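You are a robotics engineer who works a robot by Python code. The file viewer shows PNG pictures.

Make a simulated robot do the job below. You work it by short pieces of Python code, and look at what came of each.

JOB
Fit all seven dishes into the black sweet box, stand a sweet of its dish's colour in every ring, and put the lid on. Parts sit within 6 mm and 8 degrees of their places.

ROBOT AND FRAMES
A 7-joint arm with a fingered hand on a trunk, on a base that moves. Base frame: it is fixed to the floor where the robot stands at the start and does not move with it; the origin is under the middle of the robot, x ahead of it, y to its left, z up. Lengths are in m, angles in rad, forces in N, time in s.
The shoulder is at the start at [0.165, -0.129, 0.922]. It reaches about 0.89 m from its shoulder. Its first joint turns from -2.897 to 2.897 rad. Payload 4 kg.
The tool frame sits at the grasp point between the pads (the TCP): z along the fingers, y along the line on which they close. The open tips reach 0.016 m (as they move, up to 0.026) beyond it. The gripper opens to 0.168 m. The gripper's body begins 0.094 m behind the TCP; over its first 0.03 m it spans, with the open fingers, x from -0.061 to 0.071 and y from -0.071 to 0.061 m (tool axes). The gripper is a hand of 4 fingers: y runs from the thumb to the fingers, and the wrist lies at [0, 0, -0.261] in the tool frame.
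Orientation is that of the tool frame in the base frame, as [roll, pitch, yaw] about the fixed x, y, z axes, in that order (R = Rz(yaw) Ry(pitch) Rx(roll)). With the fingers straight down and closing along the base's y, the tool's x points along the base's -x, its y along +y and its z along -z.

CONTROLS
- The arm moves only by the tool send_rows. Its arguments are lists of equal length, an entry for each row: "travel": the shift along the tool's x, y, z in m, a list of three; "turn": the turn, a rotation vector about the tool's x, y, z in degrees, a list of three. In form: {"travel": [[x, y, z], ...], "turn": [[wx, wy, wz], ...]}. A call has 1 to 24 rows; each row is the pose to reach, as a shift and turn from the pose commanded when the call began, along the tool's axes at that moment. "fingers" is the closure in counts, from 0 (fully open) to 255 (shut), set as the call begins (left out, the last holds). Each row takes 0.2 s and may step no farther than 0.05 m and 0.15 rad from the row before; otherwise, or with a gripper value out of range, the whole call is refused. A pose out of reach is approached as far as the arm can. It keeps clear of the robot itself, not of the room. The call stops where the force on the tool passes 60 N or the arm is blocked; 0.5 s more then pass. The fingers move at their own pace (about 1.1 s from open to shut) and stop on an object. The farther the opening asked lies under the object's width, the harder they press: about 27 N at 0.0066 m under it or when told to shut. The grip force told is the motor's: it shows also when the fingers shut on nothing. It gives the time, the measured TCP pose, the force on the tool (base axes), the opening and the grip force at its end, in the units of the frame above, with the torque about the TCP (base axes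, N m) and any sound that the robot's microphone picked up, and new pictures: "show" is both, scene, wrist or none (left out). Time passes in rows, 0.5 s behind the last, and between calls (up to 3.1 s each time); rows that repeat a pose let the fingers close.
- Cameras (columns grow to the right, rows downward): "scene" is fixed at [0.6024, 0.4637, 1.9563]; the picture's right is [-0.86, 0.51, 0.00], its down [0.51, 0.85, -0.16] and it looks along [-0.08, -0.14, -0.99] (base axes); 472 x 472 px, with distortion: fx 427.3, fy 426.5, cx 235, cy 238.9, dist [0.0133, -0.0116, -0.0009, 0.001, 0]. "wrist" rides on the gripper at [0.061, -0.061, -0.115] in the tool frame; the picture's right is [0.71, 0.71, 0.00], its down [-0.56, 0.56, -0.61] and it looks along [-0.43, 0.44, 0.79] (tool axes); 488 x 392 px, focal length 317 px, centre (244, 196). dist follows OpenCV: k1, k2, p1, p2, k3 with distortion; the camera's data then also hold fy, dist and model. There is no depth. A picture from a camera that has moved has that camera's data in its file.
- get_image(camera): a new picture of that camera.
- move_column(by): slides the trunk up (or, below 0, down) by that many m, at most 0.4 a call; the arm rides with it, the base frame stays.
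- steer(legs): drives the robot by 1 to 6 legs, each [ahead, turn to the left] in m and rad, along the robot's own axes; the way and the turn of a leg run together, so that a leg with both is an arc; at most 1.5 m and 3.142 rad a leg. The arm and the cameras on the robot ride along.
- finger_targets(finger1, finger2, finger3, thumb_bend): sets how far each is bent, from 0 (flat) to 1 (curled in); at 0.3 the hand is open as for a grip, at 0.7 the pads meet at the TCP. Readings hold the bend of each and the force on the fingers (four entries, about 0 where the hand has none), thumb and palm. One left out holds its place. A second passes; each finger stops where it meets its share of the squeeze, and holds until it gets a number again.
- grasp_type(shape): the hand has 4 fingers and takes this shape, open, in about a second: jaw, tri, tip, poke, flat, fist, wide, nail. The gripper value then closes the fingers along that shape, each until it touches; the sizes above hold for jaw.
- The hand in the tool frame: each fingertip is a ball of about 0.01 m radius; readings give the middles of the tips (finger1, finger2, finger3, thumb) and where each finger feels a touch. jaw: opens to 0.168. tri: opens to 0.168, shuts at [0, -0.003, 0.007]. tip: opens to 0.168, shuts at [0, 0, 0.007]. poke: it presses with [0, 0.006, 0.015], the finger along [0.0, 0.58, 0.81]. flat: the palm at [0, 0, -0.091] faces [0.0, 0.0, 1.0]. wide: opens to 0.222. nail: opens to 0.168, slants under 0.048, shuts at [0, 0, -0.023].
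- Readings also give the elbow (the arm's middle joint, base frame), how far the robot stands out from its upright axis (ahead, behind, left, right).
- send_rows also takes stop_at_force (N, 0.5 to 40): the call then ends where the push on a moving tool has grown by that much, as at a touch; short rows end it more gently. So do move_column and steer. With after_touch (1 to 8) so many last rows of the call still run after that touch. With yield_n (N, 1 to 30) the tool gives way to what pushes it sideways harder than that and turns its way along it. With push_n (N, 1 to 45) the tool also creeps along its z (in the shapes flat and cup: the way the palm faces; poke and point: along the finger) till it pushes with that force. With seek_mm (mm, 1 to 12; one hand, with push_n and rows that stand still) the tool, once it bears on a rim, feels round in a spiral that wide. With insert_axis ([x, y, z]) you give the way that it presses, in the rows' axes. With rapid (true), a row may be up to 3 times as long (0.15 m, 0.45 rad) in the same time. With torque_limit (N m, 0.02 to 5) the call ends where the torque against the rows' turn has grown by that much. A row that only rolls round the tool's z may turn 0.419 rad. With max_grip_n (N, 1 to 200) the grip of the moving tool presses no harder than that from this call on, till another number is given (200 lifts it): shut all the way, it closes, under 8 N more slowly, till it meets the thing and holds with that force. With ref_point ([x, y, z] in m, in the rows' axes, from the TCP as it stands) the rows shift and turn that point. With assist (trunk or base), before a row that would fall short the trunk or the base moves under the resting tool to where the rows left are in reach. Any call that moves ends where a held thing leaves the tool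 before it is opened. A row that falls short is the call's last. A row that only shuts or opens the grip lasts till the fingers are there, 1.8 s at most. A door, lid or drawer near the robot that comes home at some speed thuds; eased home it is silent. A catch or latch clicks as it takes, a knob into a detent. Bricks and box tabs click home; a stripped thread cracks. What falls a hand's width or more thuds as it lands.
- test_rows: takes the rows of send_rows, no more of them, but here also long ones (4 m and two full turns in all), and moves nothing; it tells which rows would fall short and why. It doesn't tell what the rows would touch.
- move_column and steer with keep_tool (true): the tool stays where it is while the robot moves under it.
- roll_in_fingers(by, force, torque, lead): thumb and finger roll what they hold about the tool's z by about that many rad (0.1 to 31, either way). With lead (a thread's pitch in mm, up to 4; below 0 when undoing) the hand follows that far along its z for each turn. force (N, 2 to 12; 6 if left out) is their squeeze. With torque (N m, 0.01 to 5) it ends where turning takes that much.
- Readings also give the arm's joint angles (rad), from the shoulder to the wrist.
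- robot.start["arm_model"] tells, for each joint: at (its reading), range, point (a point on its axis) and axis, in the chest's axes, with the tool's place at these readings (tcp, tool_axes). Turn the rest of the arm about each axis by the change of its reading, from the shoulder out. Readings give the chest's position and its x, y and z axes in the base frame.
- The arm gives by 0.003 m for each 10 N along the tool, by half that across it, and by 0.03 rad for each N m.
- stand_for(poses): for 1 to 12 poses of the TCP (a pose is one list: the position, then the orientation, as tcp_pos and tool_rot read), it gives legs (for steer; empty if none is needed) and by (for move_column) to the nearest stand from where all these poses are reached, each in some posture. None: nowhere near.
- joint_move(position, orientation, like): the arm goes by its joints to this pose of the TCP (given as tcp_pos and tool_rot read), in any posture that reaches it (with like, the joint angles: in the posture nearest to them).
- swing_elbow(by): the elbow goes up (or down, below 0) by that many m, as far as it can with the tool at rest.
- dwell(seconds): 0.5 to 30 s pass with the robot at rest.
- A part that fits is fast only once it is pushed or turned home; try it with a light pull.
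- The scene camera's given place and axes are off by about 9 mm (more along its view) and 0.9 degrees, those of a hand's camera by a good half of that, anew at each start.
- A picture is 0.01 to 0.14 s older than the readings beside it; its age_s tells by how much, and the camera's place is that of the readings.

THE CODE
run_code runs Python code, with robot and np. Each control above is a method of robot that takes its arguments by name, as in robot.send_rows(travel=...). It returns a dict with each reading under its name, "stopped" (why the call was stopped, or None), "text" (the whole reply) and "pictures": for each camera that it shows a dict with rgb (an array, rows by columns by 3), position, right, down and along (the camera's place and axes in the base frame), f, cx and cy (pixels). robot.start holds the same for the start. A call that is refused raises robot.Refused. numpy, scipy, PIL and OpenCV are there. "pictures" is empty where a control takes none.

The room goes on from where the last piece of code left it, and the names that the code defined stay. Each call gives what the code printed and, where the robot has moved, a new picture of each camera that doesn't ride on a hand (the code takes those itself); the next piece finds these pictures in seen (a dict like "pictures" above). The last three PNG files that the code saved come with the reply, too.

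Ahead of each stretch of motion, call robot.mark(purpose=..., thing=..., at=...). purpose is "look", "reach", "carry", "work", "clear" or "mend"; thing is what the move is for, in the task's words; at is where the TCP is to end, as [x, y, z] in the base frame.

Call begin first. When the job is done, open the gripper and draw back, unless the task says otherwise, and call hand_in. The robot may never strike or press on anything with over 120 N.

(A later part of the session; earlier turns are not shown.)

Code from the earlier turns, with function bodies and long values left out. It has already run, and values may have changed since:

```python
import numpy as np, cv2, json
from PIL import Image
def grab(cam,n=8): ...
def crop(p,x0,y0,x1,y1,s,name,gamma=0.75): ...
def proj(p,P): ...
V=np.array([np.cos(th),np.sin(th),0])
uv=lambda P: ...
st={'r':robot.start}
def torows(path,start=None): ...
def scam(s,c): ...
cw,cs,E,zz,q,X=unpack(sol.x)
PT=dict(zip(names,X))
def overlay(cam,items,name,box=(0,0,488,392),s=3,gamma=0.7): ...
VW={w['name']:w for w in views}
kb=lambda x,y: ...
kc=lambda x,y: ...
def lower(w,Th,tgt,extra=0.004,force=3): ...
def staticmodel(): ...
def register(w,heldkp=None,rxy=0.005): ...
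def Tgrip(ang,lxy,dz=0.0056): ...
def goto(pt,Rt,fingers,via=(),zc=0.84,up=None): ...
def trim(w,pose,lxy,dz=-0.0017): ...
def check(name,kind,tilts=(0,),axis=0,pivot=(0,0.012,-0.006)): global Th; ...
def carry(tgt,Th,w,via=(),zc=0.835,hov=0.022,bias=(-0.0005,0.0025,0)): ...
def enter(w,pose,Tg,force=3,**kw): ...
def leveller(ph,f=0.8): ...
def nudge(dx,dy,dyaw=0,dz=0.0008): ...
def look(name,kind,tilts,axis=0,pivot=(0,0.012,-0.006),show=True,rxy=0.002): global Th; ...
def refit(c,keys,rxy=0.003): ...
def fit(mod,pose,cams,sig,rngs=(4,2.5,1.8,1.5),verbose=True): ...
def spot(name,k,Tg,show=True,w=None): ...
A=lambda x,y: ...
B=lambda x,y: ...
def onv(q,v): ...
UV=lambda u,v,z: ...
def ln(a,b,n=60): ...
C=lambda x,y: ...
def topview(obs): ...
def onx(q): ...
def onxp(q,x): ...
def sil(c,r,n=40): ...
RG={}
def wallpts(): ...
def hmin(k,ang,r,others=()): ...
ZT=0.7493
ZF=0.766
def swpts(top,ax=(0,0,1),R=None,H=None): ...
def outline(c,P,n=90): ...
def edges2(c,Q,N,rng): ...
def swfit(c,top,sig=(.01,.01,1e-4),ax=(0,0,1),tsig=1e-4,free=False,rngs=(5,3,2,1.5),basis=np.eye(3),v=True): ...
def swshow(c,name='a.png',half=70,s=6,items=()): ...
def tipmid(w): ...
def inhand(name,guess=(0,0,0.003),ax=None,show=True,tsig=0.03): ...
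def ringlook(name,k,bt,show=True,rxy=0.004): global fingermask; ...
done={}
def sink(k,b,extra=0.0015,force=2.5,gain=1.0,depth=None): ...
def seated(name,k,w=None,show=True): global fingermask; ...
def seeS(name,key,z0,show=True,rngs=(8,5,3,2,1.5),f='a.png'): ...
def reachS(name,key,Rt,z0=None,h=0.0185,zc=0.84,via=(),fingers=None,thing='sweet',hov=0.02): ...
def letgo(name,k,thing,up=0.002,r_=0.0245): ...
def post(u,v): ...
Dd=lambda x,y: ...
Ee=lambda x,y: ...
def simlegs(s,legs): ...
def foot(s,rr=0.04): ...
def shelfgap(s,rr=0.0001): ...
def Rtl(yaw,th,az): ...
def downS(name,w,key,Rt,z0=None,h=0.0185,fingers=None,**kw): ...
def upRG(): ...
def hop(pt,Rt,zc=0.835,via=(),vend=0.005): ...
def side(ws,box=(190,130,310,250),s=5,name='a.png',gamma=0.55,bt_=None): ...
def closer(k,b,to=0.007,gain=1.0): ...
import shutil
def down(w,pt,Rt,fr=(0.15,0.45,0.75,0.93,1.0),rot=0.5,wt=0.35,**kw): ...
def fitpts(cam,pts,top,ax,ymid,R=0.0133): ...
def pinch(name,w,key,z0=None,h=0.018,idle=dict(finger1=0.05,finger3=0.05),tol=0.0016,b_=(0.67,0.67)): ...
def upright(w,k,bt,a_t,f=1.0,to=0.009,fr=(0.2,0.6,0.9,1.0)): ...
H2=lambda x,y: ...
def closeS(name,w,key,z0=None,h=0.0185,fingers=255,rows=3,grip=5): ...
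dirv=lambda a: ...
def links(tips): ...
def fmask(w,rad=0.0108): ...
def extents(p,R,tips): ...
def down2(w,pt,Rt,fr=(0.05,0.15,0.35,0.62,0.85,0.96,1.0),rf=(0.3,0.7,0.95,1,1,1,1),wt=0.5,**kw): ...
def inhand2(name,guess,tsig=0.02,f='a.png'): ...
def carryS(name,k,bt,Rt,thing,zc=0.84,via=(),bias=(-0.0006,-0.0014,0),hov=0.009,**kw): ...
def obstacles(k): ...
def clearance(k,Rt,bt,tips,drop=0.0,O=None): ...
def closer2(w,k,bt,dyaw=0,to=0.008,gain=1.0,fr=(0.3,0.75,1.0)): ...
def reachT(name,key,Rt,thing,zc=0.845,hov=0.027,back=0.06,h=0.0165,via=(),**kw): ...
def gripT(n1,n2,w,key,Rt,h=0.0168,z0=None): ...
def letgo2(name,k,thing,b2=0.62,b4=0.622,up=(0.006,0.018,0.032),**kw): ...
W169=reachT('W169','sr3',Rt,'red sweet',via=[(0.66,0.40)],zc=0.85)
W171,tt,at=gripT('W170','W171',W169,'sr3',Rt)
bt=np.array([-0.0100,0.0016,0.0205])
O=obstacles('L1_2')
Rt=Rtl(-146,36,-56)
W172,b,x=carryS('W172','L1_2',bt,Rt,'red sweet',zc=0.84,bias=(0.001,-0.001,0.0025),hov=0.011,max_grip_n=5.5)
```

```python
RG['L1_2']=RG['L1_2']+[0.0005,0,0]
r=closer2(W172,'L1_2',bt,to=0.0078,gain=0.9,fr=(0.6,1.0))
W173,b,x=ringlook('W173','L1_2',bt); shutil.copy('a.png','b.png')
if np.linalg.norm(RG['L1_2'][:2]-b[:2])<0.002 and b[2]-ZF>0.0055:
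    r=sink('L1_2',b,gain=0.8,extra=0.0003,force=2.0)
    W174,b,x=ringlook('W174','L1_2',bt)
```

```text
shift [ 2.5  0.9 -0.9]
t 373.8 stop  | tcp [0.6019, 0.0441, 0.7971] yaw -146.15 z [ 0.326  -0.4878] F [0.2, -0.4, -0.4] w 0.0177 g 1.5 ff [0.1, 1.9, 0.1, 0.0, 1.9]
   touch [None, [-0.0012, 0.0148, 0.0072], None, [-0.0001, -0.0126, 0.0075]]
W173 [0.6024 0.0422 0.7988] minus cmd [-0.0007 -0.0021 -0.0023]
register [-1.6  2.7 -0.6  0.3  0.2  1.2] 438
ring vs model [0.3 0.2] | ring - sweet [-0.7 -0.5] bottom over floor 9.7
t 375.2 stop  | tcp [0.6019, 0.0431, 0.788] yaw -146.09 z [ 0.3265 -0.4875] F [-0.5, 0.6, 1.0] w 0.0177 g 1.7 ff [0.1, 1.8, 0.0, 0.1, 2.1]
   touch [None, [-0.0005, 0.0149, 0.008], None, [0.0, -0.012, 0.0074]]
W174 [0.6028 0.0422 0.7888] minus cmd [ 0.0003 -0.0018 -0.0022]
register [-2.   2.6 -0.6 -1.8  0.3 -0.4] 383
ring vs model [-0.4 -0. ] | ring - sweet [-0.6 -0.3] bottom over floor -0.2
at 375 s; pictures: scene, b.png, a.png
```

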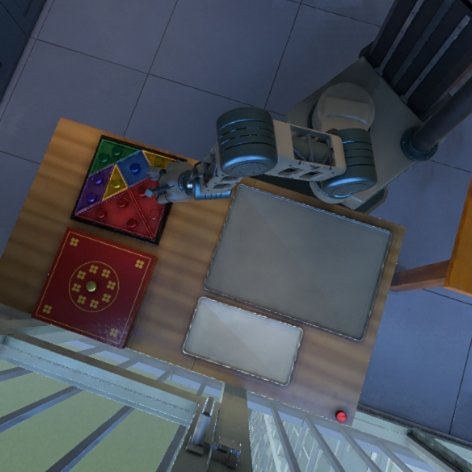

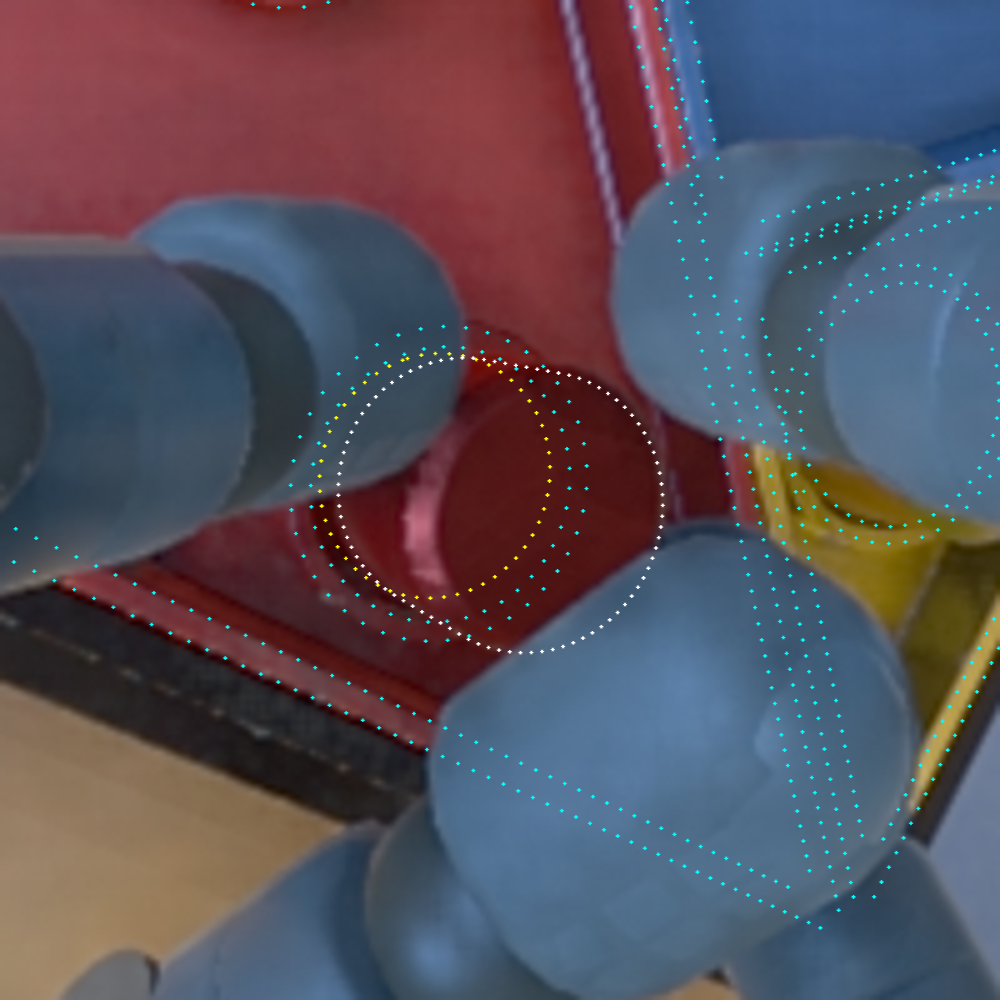

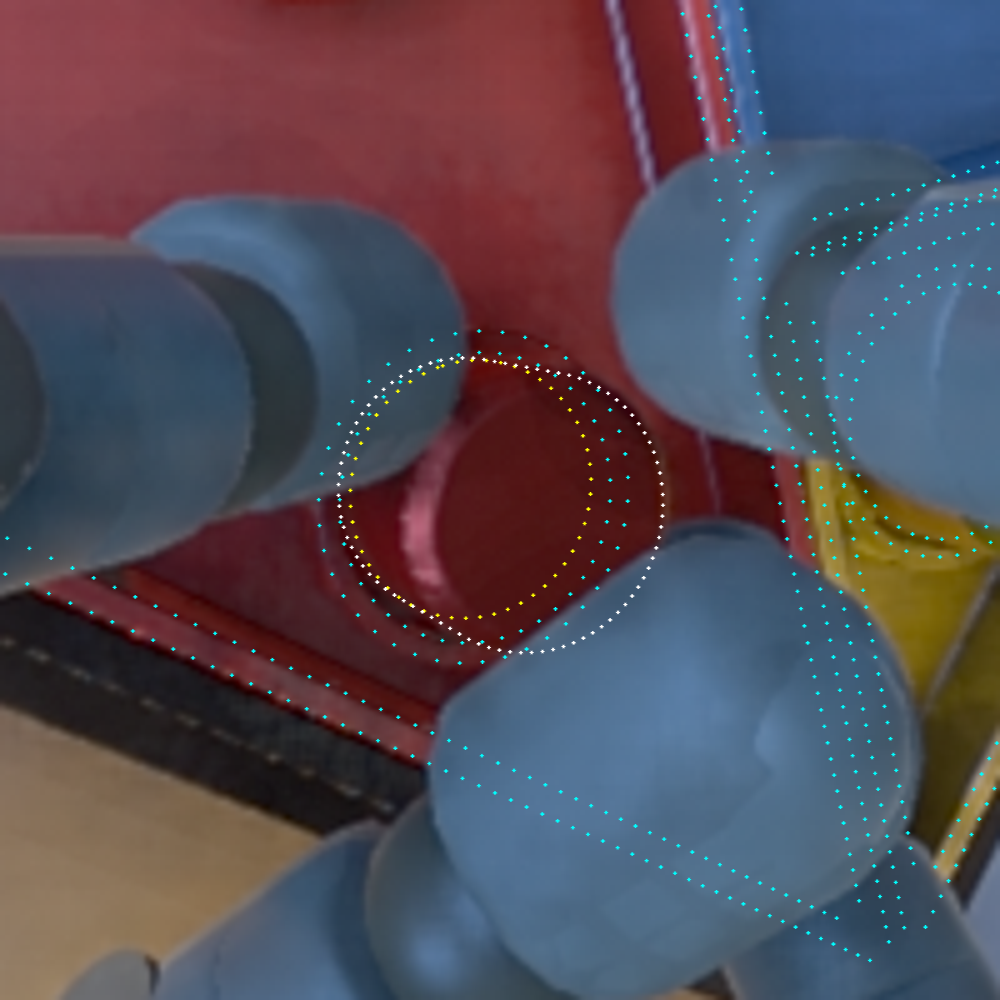

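```python
import inspect
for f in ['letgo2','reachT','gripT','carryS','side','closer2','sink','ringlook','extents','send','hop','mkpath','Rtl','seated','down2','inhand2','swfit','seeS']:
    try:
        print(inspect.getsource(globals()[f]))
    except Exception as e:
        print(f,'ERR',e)
```

```text
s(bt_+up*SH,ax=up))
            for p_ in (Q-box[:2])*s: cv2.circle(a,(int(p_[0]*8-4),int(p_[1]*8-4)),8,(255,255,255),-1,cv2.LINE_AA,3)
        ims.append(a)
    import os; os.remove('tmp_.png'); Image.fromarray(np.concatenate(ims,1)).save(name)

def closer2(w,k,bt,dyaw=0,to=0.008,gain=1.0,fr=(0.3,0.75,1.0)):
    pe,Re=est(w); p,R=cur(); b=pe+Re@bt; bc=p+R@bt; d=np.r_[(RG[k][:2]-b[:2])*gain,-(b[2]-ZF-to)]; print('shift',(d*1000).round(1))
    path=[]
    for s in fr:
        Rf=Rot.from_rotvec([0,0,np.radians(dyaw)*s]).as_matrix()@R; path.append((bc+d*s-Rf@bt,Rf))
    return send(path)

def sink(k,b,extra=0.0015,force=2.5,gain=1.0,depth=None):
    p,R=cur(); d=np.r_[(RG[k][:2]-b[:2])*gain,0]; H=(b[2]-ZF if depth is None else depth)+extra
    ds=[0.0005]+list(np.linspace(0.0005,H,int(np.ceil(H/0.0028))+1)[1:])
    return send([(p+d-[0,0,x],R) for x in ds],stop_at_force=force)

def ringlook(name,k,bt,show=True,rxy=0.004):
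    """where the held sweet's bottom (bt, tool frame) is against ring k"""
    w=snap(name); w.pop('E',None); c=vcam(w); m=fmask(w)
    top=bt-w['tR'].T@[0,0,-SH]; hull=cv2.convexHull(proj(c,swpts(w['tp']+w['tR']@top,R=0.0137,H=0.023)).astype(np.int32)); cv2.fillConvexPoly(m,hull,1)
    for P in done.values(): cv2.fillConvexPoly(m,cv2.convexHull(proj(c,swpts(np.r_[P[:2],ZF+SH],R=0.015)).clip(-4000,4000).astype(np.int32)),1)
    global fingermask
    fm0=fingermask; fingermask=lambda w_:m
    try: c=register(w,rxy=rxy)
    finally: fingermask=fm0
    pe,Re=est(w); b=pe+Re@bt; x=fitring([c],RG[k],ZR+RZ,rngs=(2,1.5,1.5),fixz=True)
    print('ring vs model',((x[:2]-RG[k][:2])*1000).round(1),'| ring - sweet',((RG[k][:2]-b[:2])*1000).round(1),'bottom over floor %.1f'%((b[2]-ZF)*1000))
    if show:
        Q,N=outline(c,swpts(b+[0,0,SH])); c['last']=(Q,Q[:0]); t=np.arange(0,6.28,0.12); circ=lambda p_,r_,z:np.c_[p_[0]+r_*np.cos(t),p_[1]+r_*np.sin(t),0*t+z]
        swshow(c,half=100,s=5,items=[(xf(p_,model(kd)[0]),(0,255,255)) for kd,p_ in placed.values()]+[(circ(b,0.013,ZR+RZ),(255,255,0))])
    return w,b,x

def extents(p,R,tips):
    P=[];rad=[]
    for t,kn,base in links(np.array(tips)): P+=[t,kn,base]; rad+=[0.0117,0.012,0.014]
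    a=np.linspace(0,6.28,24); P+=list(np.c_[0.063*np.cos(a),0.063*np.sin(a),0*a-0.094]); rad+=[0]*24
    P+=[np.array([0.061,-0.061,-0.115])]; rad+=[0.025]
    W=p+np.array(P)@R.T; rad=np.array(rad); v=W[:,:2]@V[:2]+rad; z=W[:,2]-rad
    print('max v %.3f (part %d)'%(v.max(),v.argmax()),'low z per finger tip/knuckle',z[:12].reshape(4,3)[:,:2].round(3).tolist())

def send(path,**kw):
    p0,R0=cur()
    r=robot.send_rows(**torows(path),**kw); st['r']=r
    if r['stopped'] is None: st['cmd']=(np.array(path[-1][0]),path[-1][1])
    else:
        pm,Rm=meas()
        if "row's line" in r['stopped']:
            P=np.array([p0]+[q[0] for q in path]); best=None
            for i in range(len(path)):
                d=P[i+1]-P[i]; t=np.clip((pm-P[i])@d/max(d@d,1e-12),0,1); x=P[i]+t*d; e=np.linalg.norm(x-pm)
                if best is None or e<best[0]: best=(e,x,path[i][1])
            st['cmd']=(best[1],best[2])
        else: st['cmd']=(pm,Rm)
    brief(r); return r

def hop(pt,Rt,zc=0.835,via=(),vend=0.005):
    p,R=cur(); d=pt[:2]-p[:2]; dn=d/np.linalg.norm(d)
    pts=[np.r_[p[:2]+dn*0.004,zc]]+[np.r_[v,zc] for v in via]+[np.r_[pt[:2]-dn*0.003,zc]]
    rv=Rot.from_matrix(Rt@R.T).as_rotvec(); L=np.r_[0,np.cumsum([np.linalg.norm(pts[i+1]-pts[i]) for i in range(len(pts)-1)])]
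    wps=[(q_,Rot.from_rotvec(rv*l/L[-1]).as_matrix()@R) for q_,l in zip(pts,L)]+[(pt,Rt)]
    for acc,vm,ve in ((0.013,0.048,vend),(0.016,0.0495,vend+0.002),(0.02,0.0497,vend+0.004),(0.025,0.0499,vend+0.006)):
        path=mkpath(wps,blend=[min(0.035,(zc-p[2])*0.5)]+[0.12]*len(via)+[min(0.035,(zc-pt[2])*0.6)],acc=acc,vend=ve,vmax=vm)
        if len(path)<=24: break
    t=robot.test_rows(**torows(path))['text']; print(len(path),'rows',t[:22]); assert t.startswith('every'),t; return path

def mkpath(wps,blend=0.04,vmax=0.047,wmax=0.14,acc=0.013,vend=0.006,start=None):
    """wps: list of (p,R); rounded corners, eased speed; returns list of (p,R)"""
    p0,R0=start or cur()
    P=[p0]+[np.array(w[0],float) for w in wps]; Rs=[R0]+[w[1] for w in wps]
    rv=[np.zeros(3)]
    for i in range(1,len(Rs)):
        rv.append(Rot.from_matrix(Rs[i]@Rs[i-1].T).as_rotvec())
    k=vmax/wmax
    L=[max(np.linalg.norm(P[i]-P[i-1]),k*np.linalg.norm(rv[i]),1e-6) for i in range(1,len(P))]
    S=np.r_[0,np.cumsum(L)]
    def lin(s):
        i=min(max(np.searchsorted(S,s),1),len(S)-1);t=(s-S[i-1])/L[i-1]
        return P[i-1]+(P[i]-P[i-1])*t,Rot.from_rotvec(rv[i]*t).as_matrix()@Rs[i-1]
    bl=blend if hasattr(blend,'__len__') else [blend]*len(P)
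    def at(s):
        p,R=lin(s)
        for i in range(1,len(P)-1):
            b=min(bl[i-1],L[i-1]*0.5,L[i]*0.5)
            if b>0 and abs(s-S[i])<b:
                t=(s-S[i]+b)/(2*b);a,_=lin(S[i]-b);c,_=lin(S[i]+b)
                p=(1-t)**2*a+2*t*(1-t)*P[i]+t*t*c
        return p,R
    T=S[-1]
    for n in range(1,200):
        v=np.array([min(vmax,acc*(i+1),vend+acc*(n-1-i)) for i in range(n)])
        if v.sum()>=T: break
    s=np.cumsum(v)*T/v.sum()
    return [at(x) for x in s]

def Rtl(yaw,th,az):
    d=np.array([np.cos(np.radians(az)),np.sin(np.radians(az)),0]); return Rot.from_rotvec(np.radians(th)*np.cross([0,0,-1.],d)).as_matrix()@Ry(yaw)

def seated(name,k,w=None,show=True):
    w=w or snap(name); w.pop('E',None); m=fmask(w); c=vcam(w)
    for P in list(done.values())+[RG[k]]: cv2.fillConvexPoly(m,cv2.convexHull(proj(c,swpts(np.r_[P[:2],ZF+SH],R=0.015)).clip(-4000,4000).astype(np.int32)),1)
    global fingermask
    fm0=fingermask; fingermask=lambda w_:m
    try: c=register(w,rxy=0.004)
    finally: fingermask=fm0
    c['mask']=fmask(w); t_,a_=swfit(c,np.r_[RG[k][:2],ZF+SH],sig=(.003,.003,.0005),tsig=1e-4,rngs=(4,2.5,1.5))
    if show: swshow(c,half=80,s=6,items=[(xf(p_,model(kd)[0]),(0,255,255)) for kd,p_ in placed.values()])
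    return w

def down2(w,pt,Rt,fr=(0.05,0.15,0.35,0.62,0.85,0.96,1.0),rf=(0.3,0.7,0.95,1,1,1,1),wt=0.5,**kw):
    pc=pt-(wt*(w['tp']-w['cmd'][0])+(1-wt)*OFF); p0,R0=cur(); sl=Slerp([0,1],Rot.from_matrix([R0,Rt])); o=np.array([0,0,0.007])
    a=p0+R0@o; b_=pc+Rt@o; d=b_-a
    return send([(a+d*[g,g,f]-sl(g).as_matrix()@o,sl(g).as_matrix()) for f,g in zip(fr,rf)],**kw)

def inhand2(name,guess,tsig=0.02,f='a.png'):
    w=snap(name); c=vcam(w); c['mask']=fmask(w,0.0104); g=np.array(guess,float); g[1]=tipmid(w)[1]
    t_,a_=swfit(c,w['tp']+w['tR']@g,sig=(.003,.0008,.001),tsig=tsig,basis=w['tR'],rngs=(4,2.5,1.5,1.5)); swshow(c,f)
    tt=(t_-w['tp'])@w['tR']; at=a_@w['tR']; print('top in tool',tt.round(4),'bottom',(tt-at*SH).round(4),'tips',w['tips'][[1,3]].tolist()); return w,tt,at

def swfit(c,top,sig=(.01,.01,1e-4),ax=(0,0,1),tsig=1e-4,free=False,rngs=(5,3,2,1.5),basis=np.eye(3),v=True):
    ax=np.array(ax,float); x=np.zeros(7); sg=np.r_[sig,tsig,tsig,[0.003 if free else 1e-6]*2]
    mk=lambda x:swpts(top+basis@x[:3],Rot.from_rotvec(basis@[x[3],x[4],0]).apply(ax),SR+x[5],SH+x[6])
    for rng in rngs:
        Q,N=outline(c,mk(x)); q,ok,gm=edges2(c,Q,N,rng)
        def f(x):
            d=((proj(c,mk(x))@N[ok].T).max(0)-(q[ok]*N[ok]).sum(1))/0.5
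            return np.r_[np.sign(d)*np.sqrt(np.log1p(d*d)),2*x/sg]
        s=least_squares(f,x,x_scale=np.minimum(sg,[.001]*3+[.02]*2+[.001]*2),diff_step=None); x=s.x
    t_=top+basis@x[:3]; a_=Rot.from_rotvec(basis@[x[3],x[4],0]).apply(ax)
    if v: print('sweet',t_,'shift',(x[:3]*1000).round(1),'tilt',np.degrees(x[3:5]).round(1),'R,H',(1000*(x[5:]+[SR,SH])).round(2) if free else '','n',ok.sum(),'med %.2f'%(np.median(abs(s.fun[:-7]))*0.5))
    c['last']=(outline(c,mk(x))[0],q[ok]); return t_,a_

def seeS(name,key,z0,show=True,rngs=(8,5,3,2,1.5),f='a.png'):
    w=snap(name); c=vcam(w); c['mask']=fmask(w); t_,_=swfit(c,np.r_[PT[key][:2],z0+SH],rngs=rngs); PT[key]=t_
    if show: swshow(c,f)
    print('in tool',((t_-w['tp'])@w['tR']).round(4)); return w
at 375 s; pictures: none, as the robot has not moved
```

```python
w=letgo2('W175','L1_2','red sweet',finger1=0.63)
Image.fromarray(w['rgb']).resize((976,784)).save('b.png')
```

```text
t 376.1 stop  | tcp [0.6018, 0.0428, 0.7876] yaw -146.15 z [ 0.326  -0.4878] F [0.0, 0.1, 0.1] w 0.0207 g 0.1 ff [0.0, 0.1, 0.0, 0.0, 0.0]
   mean force [-0.55, -0.33, 0.28]
[[0.0244, 0.0003, 0.0072], [-0.0002, 0.0241, 0.0084], [0.0233, -0.0003, -0.0413], [-0.0001, -0.026, 0.006]]
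t 377.1 stop  | tcp [0.6022, 0.0456, 0.8189] yaw -146.15 z [ 0.326  -0.4878] F [0.3, -0.2, -0.5] w 0.0208 g 0.0 ff [0.0, 0.0, 0.0, 0.0, 0.0]
W175 [0.6027 0.044  0.8196] minus cmd [ 0.0002  0.0001 -0.0034]
register [-3.1  1.9 -0.4 -0.6  0.3  2.4] 594
sweet [0.6022 0.041  0.788 ] shift [1.3 0.7 0. ] tilt [0. 0.] R,H  n 59 med 0.14
Traceback (most recent call last):
  File "code213", line 2, in <module>
    Image.fromarray(w['rgb']).resize((976,784)).save('b.png')
    ~~~~~~~~~~~~~~~^^^^^^^^^^
TypeError: Cannot handle this data type: (1, 1, 3), <f8
at 377 s; pictures: scene, a.png
```

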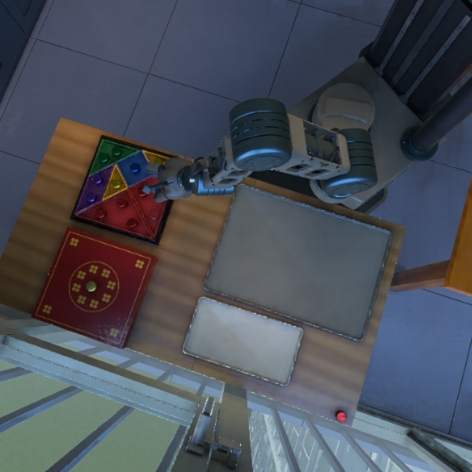

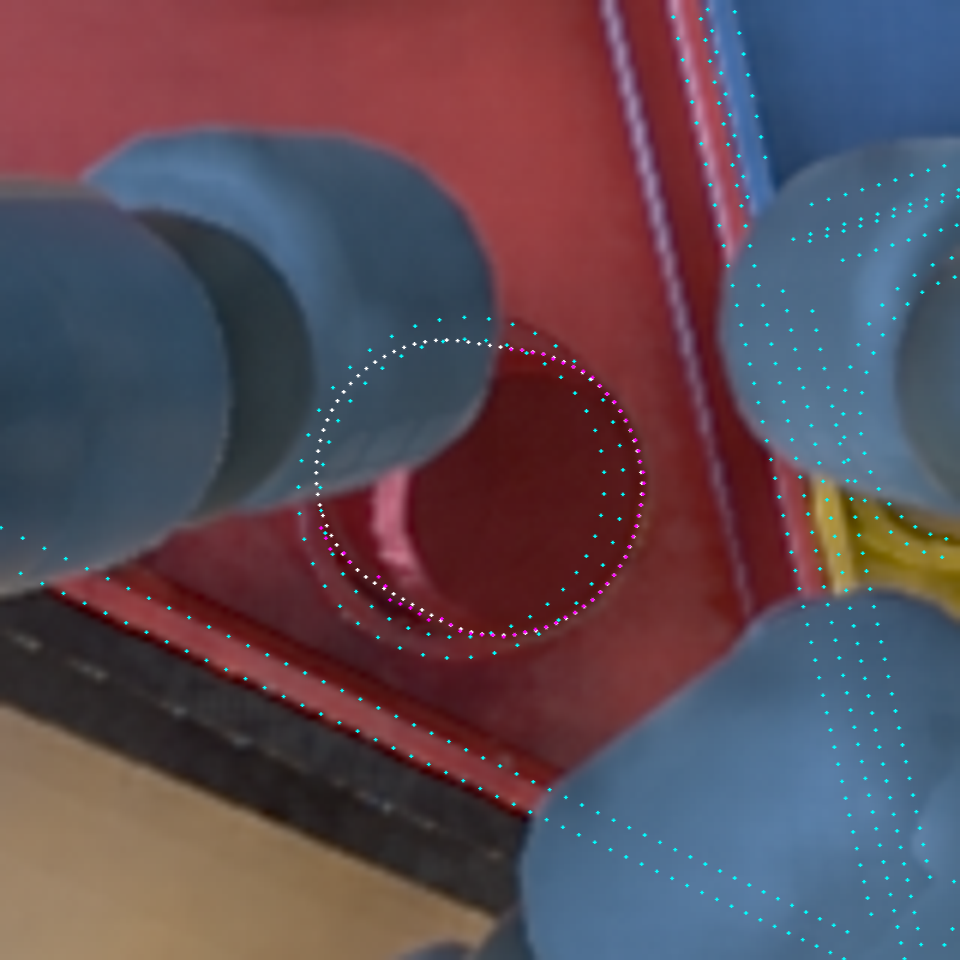

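```python
print(PT['sr6'],uv(PT['sr6']), RG['L1_1'], list(done))
tips=st['r']['fingertips']
for lean in (30,35,40,45):
    Rt=Rtl(-49,lean,41); pg=np.r_[PT['sr6'][:2],ZT+0.0168]-Rt@[0,0,0.007]; print(lean); extents(pg,Rt,tips)
    print(robot.test_rows(**torows([(pg,Rt)]))['text'][:200])
sc=grab('scene'); c=scam(sc,cs); print(proj(c,PT['sr6'][None]))
crop(c if 'rgb' in c else sc,(320,395,360,435),'a.png',s=16) if False else None
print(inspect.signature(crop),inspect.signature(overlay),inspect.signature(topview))
```

```text
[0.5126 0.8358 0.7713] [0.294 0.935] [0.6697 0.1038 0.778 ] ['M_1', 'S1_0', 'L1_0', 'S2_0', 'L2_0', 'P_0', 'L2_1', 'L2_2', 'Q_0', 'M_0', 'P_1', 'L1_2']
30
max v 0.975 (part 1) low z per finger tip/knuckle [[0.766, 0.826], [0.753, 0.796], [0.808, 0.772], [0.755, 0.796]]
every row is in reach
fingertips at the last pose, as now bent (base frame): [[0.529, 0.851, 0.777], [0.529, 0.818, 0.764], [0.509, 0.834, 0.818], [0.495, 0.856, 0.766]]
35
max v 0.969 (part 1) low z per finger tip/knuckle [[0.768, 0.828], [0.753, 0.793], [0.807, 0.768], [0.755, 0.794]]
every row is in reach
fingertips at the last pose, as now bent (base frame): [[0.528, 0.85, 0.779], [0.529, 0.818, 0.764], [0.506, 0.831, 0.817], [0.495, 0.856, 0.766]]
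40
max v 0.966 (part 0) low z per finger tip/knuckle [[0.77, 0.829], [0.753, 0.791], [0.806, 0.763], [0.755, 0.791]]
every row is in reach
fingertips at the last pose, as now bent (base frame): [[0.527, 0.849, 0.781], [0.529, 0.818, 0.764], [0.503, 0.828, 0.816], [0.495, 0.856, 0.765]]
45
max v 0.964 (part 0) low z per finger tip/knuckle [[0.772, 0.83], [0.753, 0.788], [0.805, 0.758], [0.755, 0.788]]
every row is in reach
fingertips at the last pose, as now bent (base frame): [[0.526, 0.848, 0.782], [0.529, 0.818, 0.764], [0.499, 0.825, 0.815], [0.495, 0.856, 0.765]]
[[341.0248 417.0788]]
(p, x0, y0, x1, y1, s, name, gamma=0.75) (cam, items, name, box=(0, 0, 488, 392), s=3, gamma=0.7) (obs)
at 377 s; pictures: scene
```

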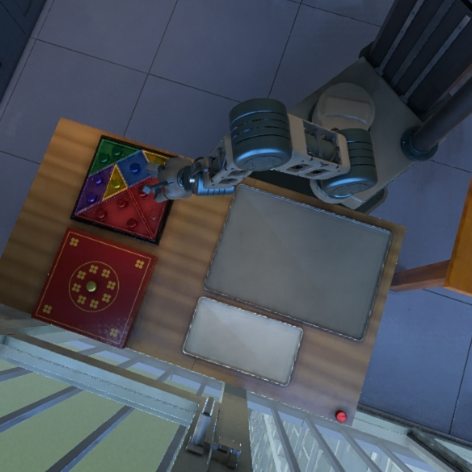

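```python
Rt=Rtl(-49,40,41)
w=reachT('W176','sr6',Rt,'red sweet',zc=0.85)
```

```text
22 every row is in reach
 max v on the way 0.963
t 382.0 stop  | tcp [0.5066, 0.8297, 0.7965] yaw -49.13 z [0.4863 0.4213] F [1.3, 0.1, -0.4] w 0.0208 g 0.0 ff [0.0, 0.0, 0.0, 0.0, 0.0]
[-1.55, 0.654, 1.033, 1.489, 0.188, -0.058, 1.812]
W176 [0.5079 0.8304 0.7976] minus cmd [ 0.0012 -0.0001 -0.0026]
sweet [0.514  0.8342 0.7713] shift [ 1.4 -1.6  0. ] tilt [-0.  0.] R,H  n 64 med 0.22
in tool [-0.0114  0.0011  0.0247]
at 382 s; pictures: scene, a.png
```

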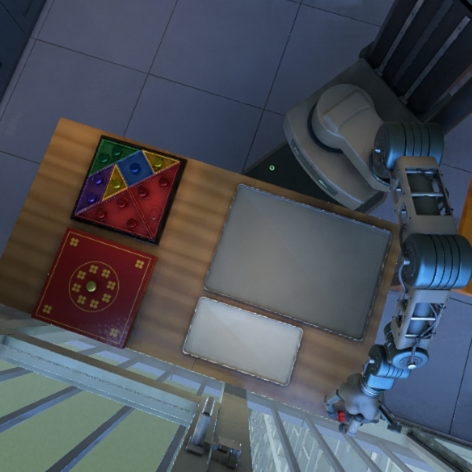

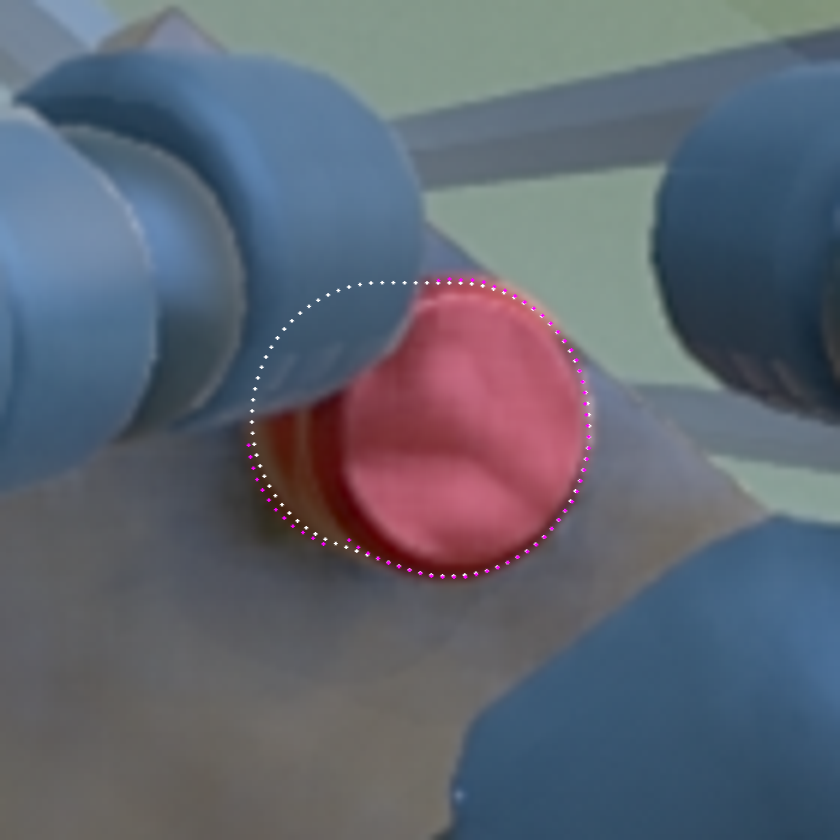

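```python
w,tt,at=gripT('W177','W178',w,'sr6',Rt); print(st['r']['finger forces'], np.degrees(np.arccos((w['tR']@at)[2])))
```

```text
t 384.4 stop  | tcp [0.5086, 0.8325, 0.7712] yaw -49.13 z [0.4863 0.4213] F [-0.6, -0.6, 0.0] w 0.0208 g 0.1 ff [0.1, 0.0, 0.1, 0.0, 0.1]
W177 [0.5106 0.8329 0.7729] minus cmd [ 0.0011  0.0021 -0.0009]
sweet [0.5142 0.8346 0.7713] shift [0.1 0.4 0. ] tilt [ 0. -0.] R,H  n 56 med 0.28
in tool [0.0019 0.0011 0.0036]
sweet - pinch (tool) [-0.0014  0.0011  0.0006] world [ 0.0002 -0.0013 -0.0014]
t 386.3 stop  | tcp [0.5085, 0.8325, 0.7712] yaw -49.13 z [0.4863 0.4213] F [0.4, -0.3, 0.7] w 0.0167 g 1.1 ff [0.0, 1.2, 0.1, 0.1, 1.2]
   mean force [0.17, 0.07, 0.84]
   touch [None, [-0.0009, 0.0148, 0.0072], None, [0.0006, -0.0117, 0.0071]]
[[0.0244, 0.0003, 0.0072], [-0.0001, 0.0237, 0.008], [0.0233, -0.0003, -0.0413], [-0.0002, -0.0195, 0.0069]] [0.63, 0.63, 0.95, 0.65]
W178 [0.5105 0.8329 0.7729] minus cmd [ 0.001   0.0021 -0.0008]
sweet [0.5145 0.8343 0.7723] shift [ 0.7 -0.5 -0.6] tilt [ 0.2 -0.9] R,H  n 47 med 0.29
top in tool [0.0026 0.0016 0.003 ] bottom [-0.0119  0.0015  0.0196] tips [[-0.0001, 0.0237, 0.008], [-0.0002, -0.0195, 0.0069]]
[0.0, 1.2, 0.1, 0.1, 1.2, 0.0] 0.89148835359829
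at 386 s; pictures: scene, b.png, a.png
```

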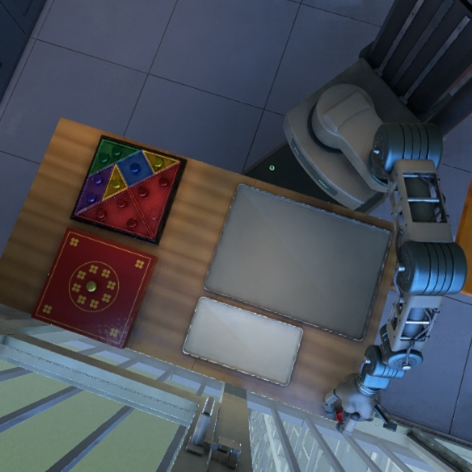

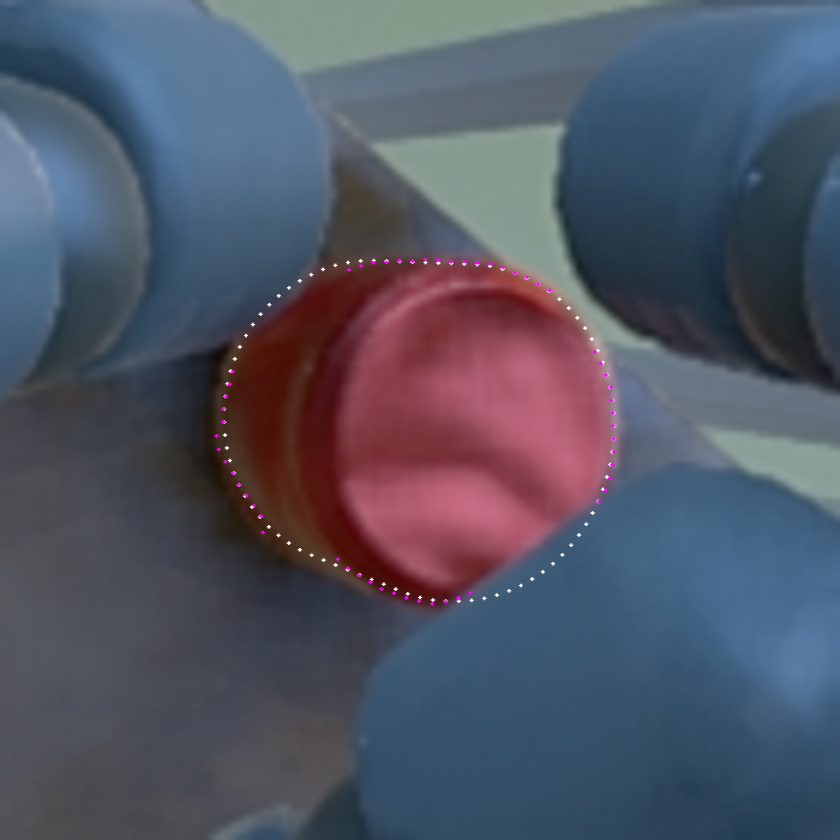

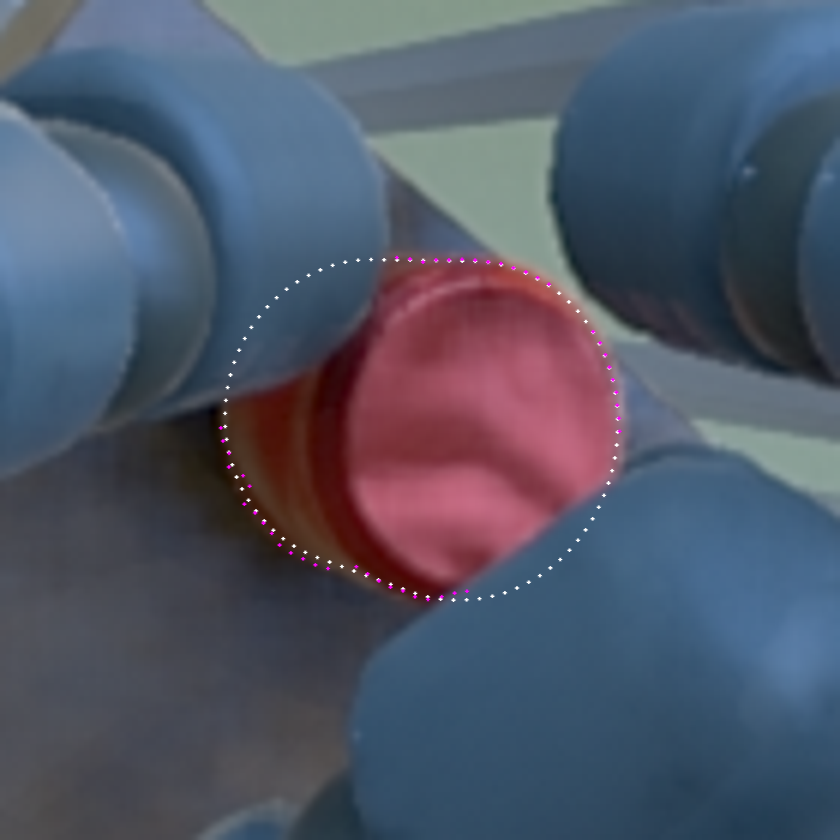

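```python
bt=np.array([-0.0122,0.0016,0.0200])
```

```text
at 386 s; pictures: none, as the robot has not moved
```

```python
tips=st['r']['fingertips']; O=obstacles('L1_1')
for yaw in (-80,-90,-100,-110,-120,-127,-135):
    R_=Rtl(yaw,40,yaw+90); c_=clearance('L1_1',R_,bt,tips,O=O); print(yaw,c_)
```

```text
-80 {'wall': [14.5, 13.7, 5.9, -3.0], 'ring': [19.9, 4.0, 31.7, 4.2], 'sweet': [27.6, 8.2, 35.5, 52.9]}
-90 {'wall': [14.2, 17.7, 9.4, -1.5], 'ring': [19.9, 4.0, 31.7, 4.2], 'sweet': [26.7, 10.4, 44.4, 49.3]}
-100 {'wall': [14.2, 21.8, 13.8, 0.4], 'ring': [19.9, 4.0, 31.7, 4.2], 'sweet': [26.5, 14.2, 53.6, 45.4]}
-110 {'wall': [14.4, 24.8, 17.4, 2.7], 'ring': [19.9, 4.0, 31.7, 4.2], 'sweet': [27.3, 18.5, 62.9, 41.4]}
-120 {'wall': [14.9, 20.0, 19.7, 5.5], 'ring': [19.9, 4.0, 31.7, 4.2], 'sweet': [28.9, 22.6, 67.7, 37.5]}
-127 {'wall': [15.4, 16.5, 20.6, 7.3], 'ring': [19.9, 4.0, 31.7, 4.2], 'sweet': [30.4, 24.9, 69.0, 34.8]}
-135 {'wall': [16.2, 12.8, 21.0, 5.0], 'ring': [19.9, 4.0, 31.7, 4.2], 'sweet': [32.5, 27.5, 69.9, 31.8]}
at 386 s; pictures: none, as the robot has not moved
```

```python
Rt=Rtl(-127,40,-37)
pt=np.r_[RG['L1_1'][:2],ZF+0.011]-Rt@bt
path=hop(pt+[0.002,0,0.003],Rt,zc=0.84)
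vm=[]
for q_,R_ in path[:6]:
    P=np.array([x for l in links(np.array(tips)) for x in l]+[[0.061,-0.061,-0.115]]); vm.append((((q_+P@R_.T)[:,:2]@V[:2])+np.r_[[0.012]*12,0.022]).max())
print(np.round(vm,4)); assert max(vm)<0.9675
w,b,x=carryS('W179','L1_1',bt,Rt,'red sweet',zc=0.84,bias=(0.002,0,0.003),hov=0.011,max_grip_n=5.5)
side([VW['W178'],w],bt_=bt,name='b.png',box=(170,120,310,260),s=4)
```

```text
21 rows every row is in reach

[0.9646 0.9637 0.9562 0.9351 0.9122 0.889 ]
21 rows every row is in reach

t 391.0 stop  | tcp [0.6701, 0.1069, 0.8019] yaw -127.13 z [ 0.5106 -0.3878] F [0.2, -0.7, 0.7] w 0.0167 g 0.8 ff [0.1, 1.1, 0.0, 0.1, 1.2]
   touch [None, [-0.0006, 0.0153, 0.0072], None, [-0.0003, -0.012, 0.0072]]
[[0.0244, 0.0003, 0.0072], [-0.0001, 0.0237, 0.008], [0.0233, -0.0003, -0.0413], [-0.0002, -0.0195, 0.0069]] [-0.92, 1.379, 0.721, 2.094, 0.206, -0.34, 1.876]
W179 [0.6718 0.107  0.8025] minus cmd [ 0.0019 -0.0003 -0.0006]
register [-2.5  1.9 -0.4 -0.4  0.2  1.2] 798
ring vs model [-0.4  0.2] | ring - sweet [-1.4 -1.6] bottom over floor 12.9
at 391 s; pictures: scene, a.png, b.png
```

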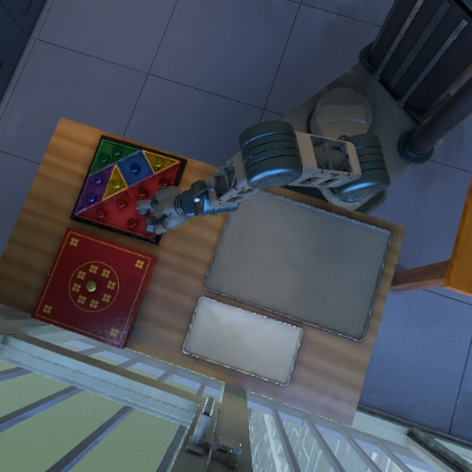

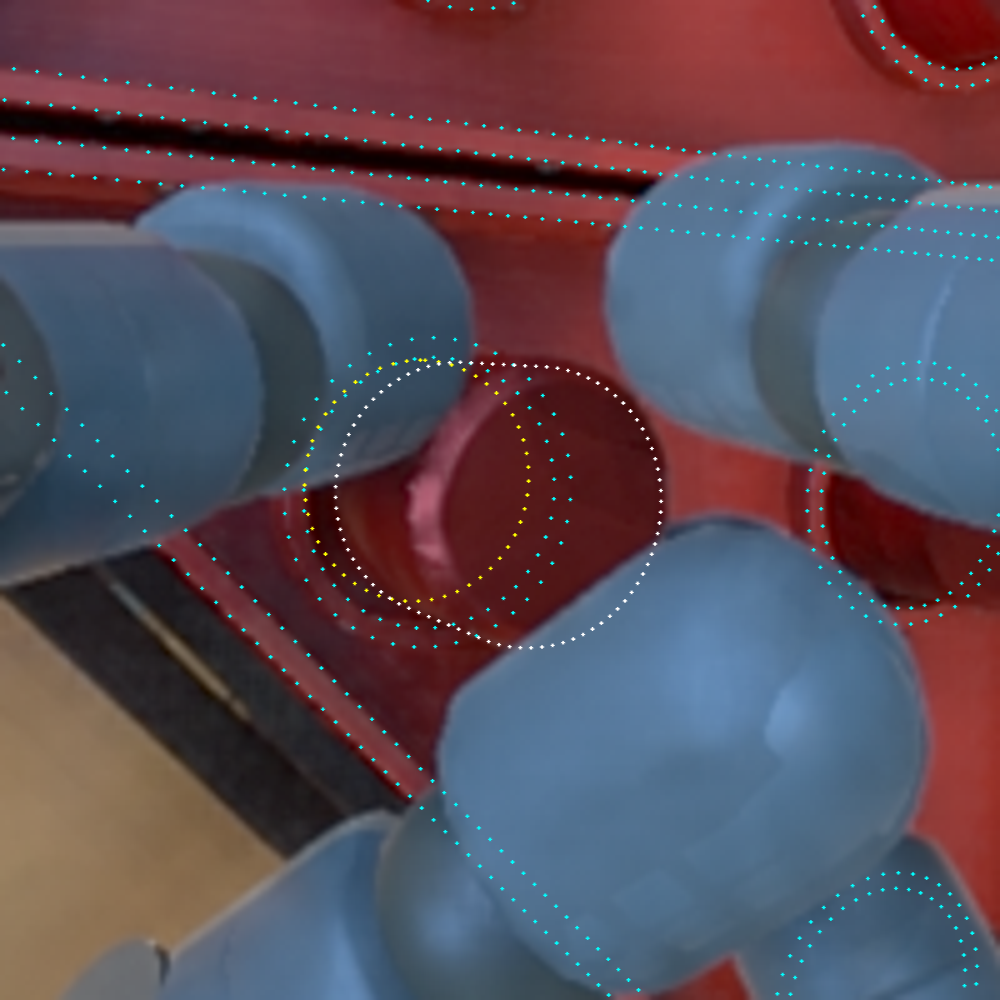

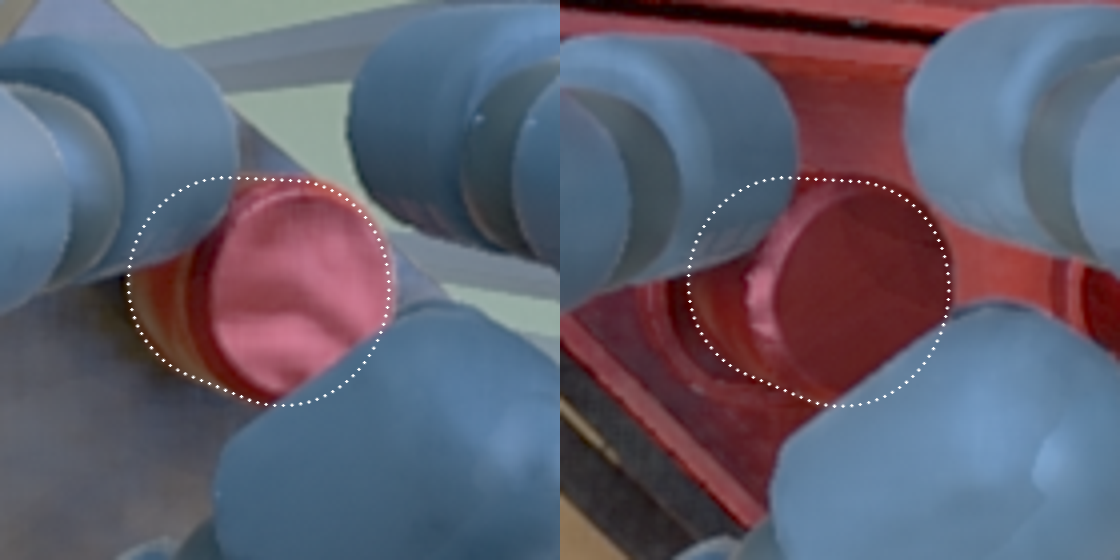

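```python
bt=np.array([-0.0119,0.0018,0.0197])
closer2(w,'L1_1',bt,to=0.0078)
w,b,x=ringlook('W180','L1_1',bt)
```

```text
shift [-1.3 -1.5 -5.6]
t 391.8 stop  | tcp [0.6672, 0.1065, 0.7957] yaw -127.13 z [ 0.5106 -0.3878] F [0.9, 0.1, -0.5] w 0.0167 g 1.1 ff [0.1, 1.0, 0.0, 0.0, 1.0]
   touch [None, [-0.0003, 0.015, 0.007], None, [-0.0006, -0.0115, 0.0066]]
W180 [0.669  0.1055 0.7965] minus cmd [ 0.0005 -0.0003 -0.0011]
register [-2.3  1.9  0.4 -1.2 -0.1  2.3] 789
ring vs model [ 0.  -0.2] | ring - sweet [1.3 0. ] bottom over floor 8.1
at 392 s; pictures: scene, a.png
```

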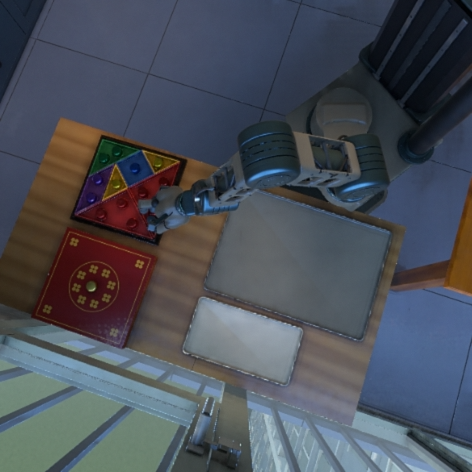

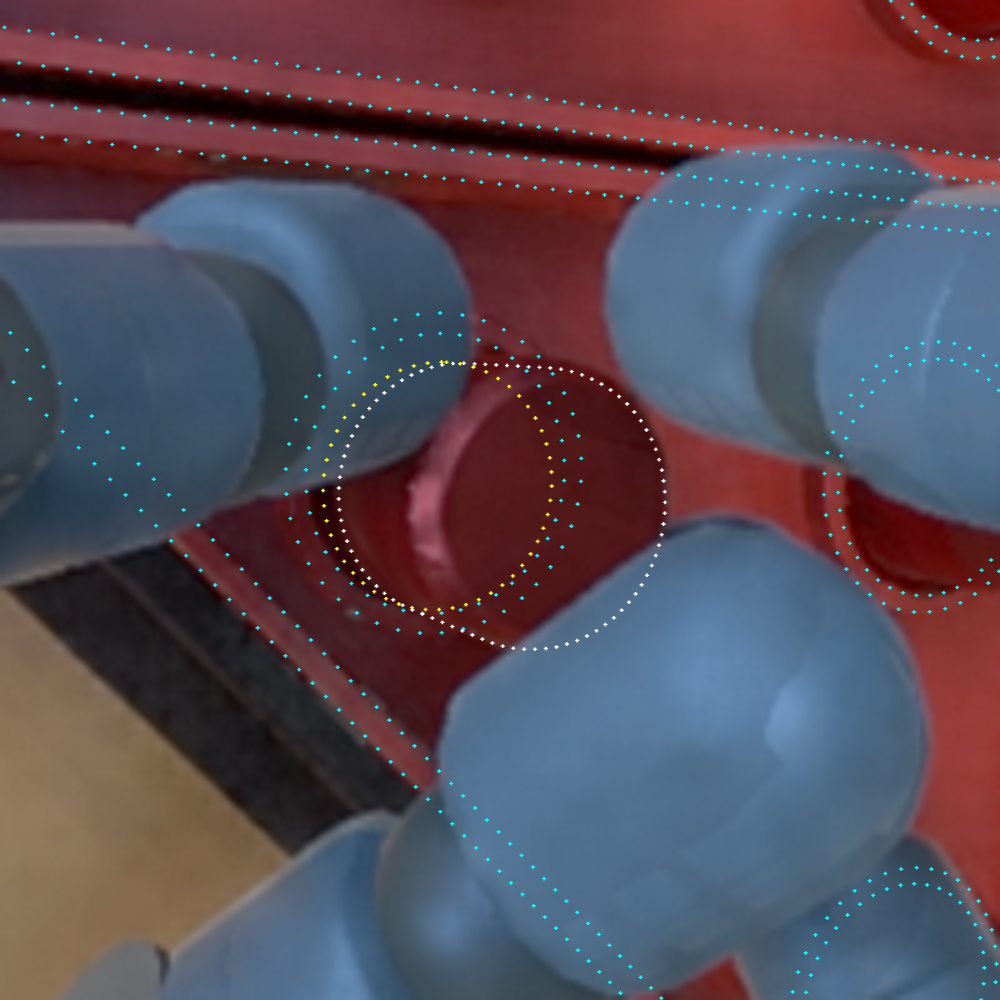

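```python
r=sink('L1_1',b,gain=0.8,extra=0.0003,force=2)
w,b,x=ringlook('W181','L1_1',bt)
side([VW['W180'],w],bt_=bt,name='b.png',box=(170,120,310,260),s=4)
```

```text
t 393.4 stop  | tcp [0.6697, 0.1058, 0.788] yaw -127.13 z [ 0.5106 -0.3878] F [0.9, 0.2, 0.7] w 0.0167 g 1.3 ff [0.0, 1.1, 0.0, 0.1, 1.4]
   touch [None, [-0.0009, 0.0152, 0.0063], None, [0.0012, -0.0114, 0.0065]]
W181 [0.6708 0.1057 0.7886] minus cmd [ 0.0012 -0.0001 -0.0005]
register [-3.2  1.6 -0.6 -0.7  0.3  2.4] 761
ring vs model [-0.1 -0. ] | ring - sweet [0.4 0.1] bottom over floor -0.7
at 393 s; pictures: scene, a.png, b.png
```

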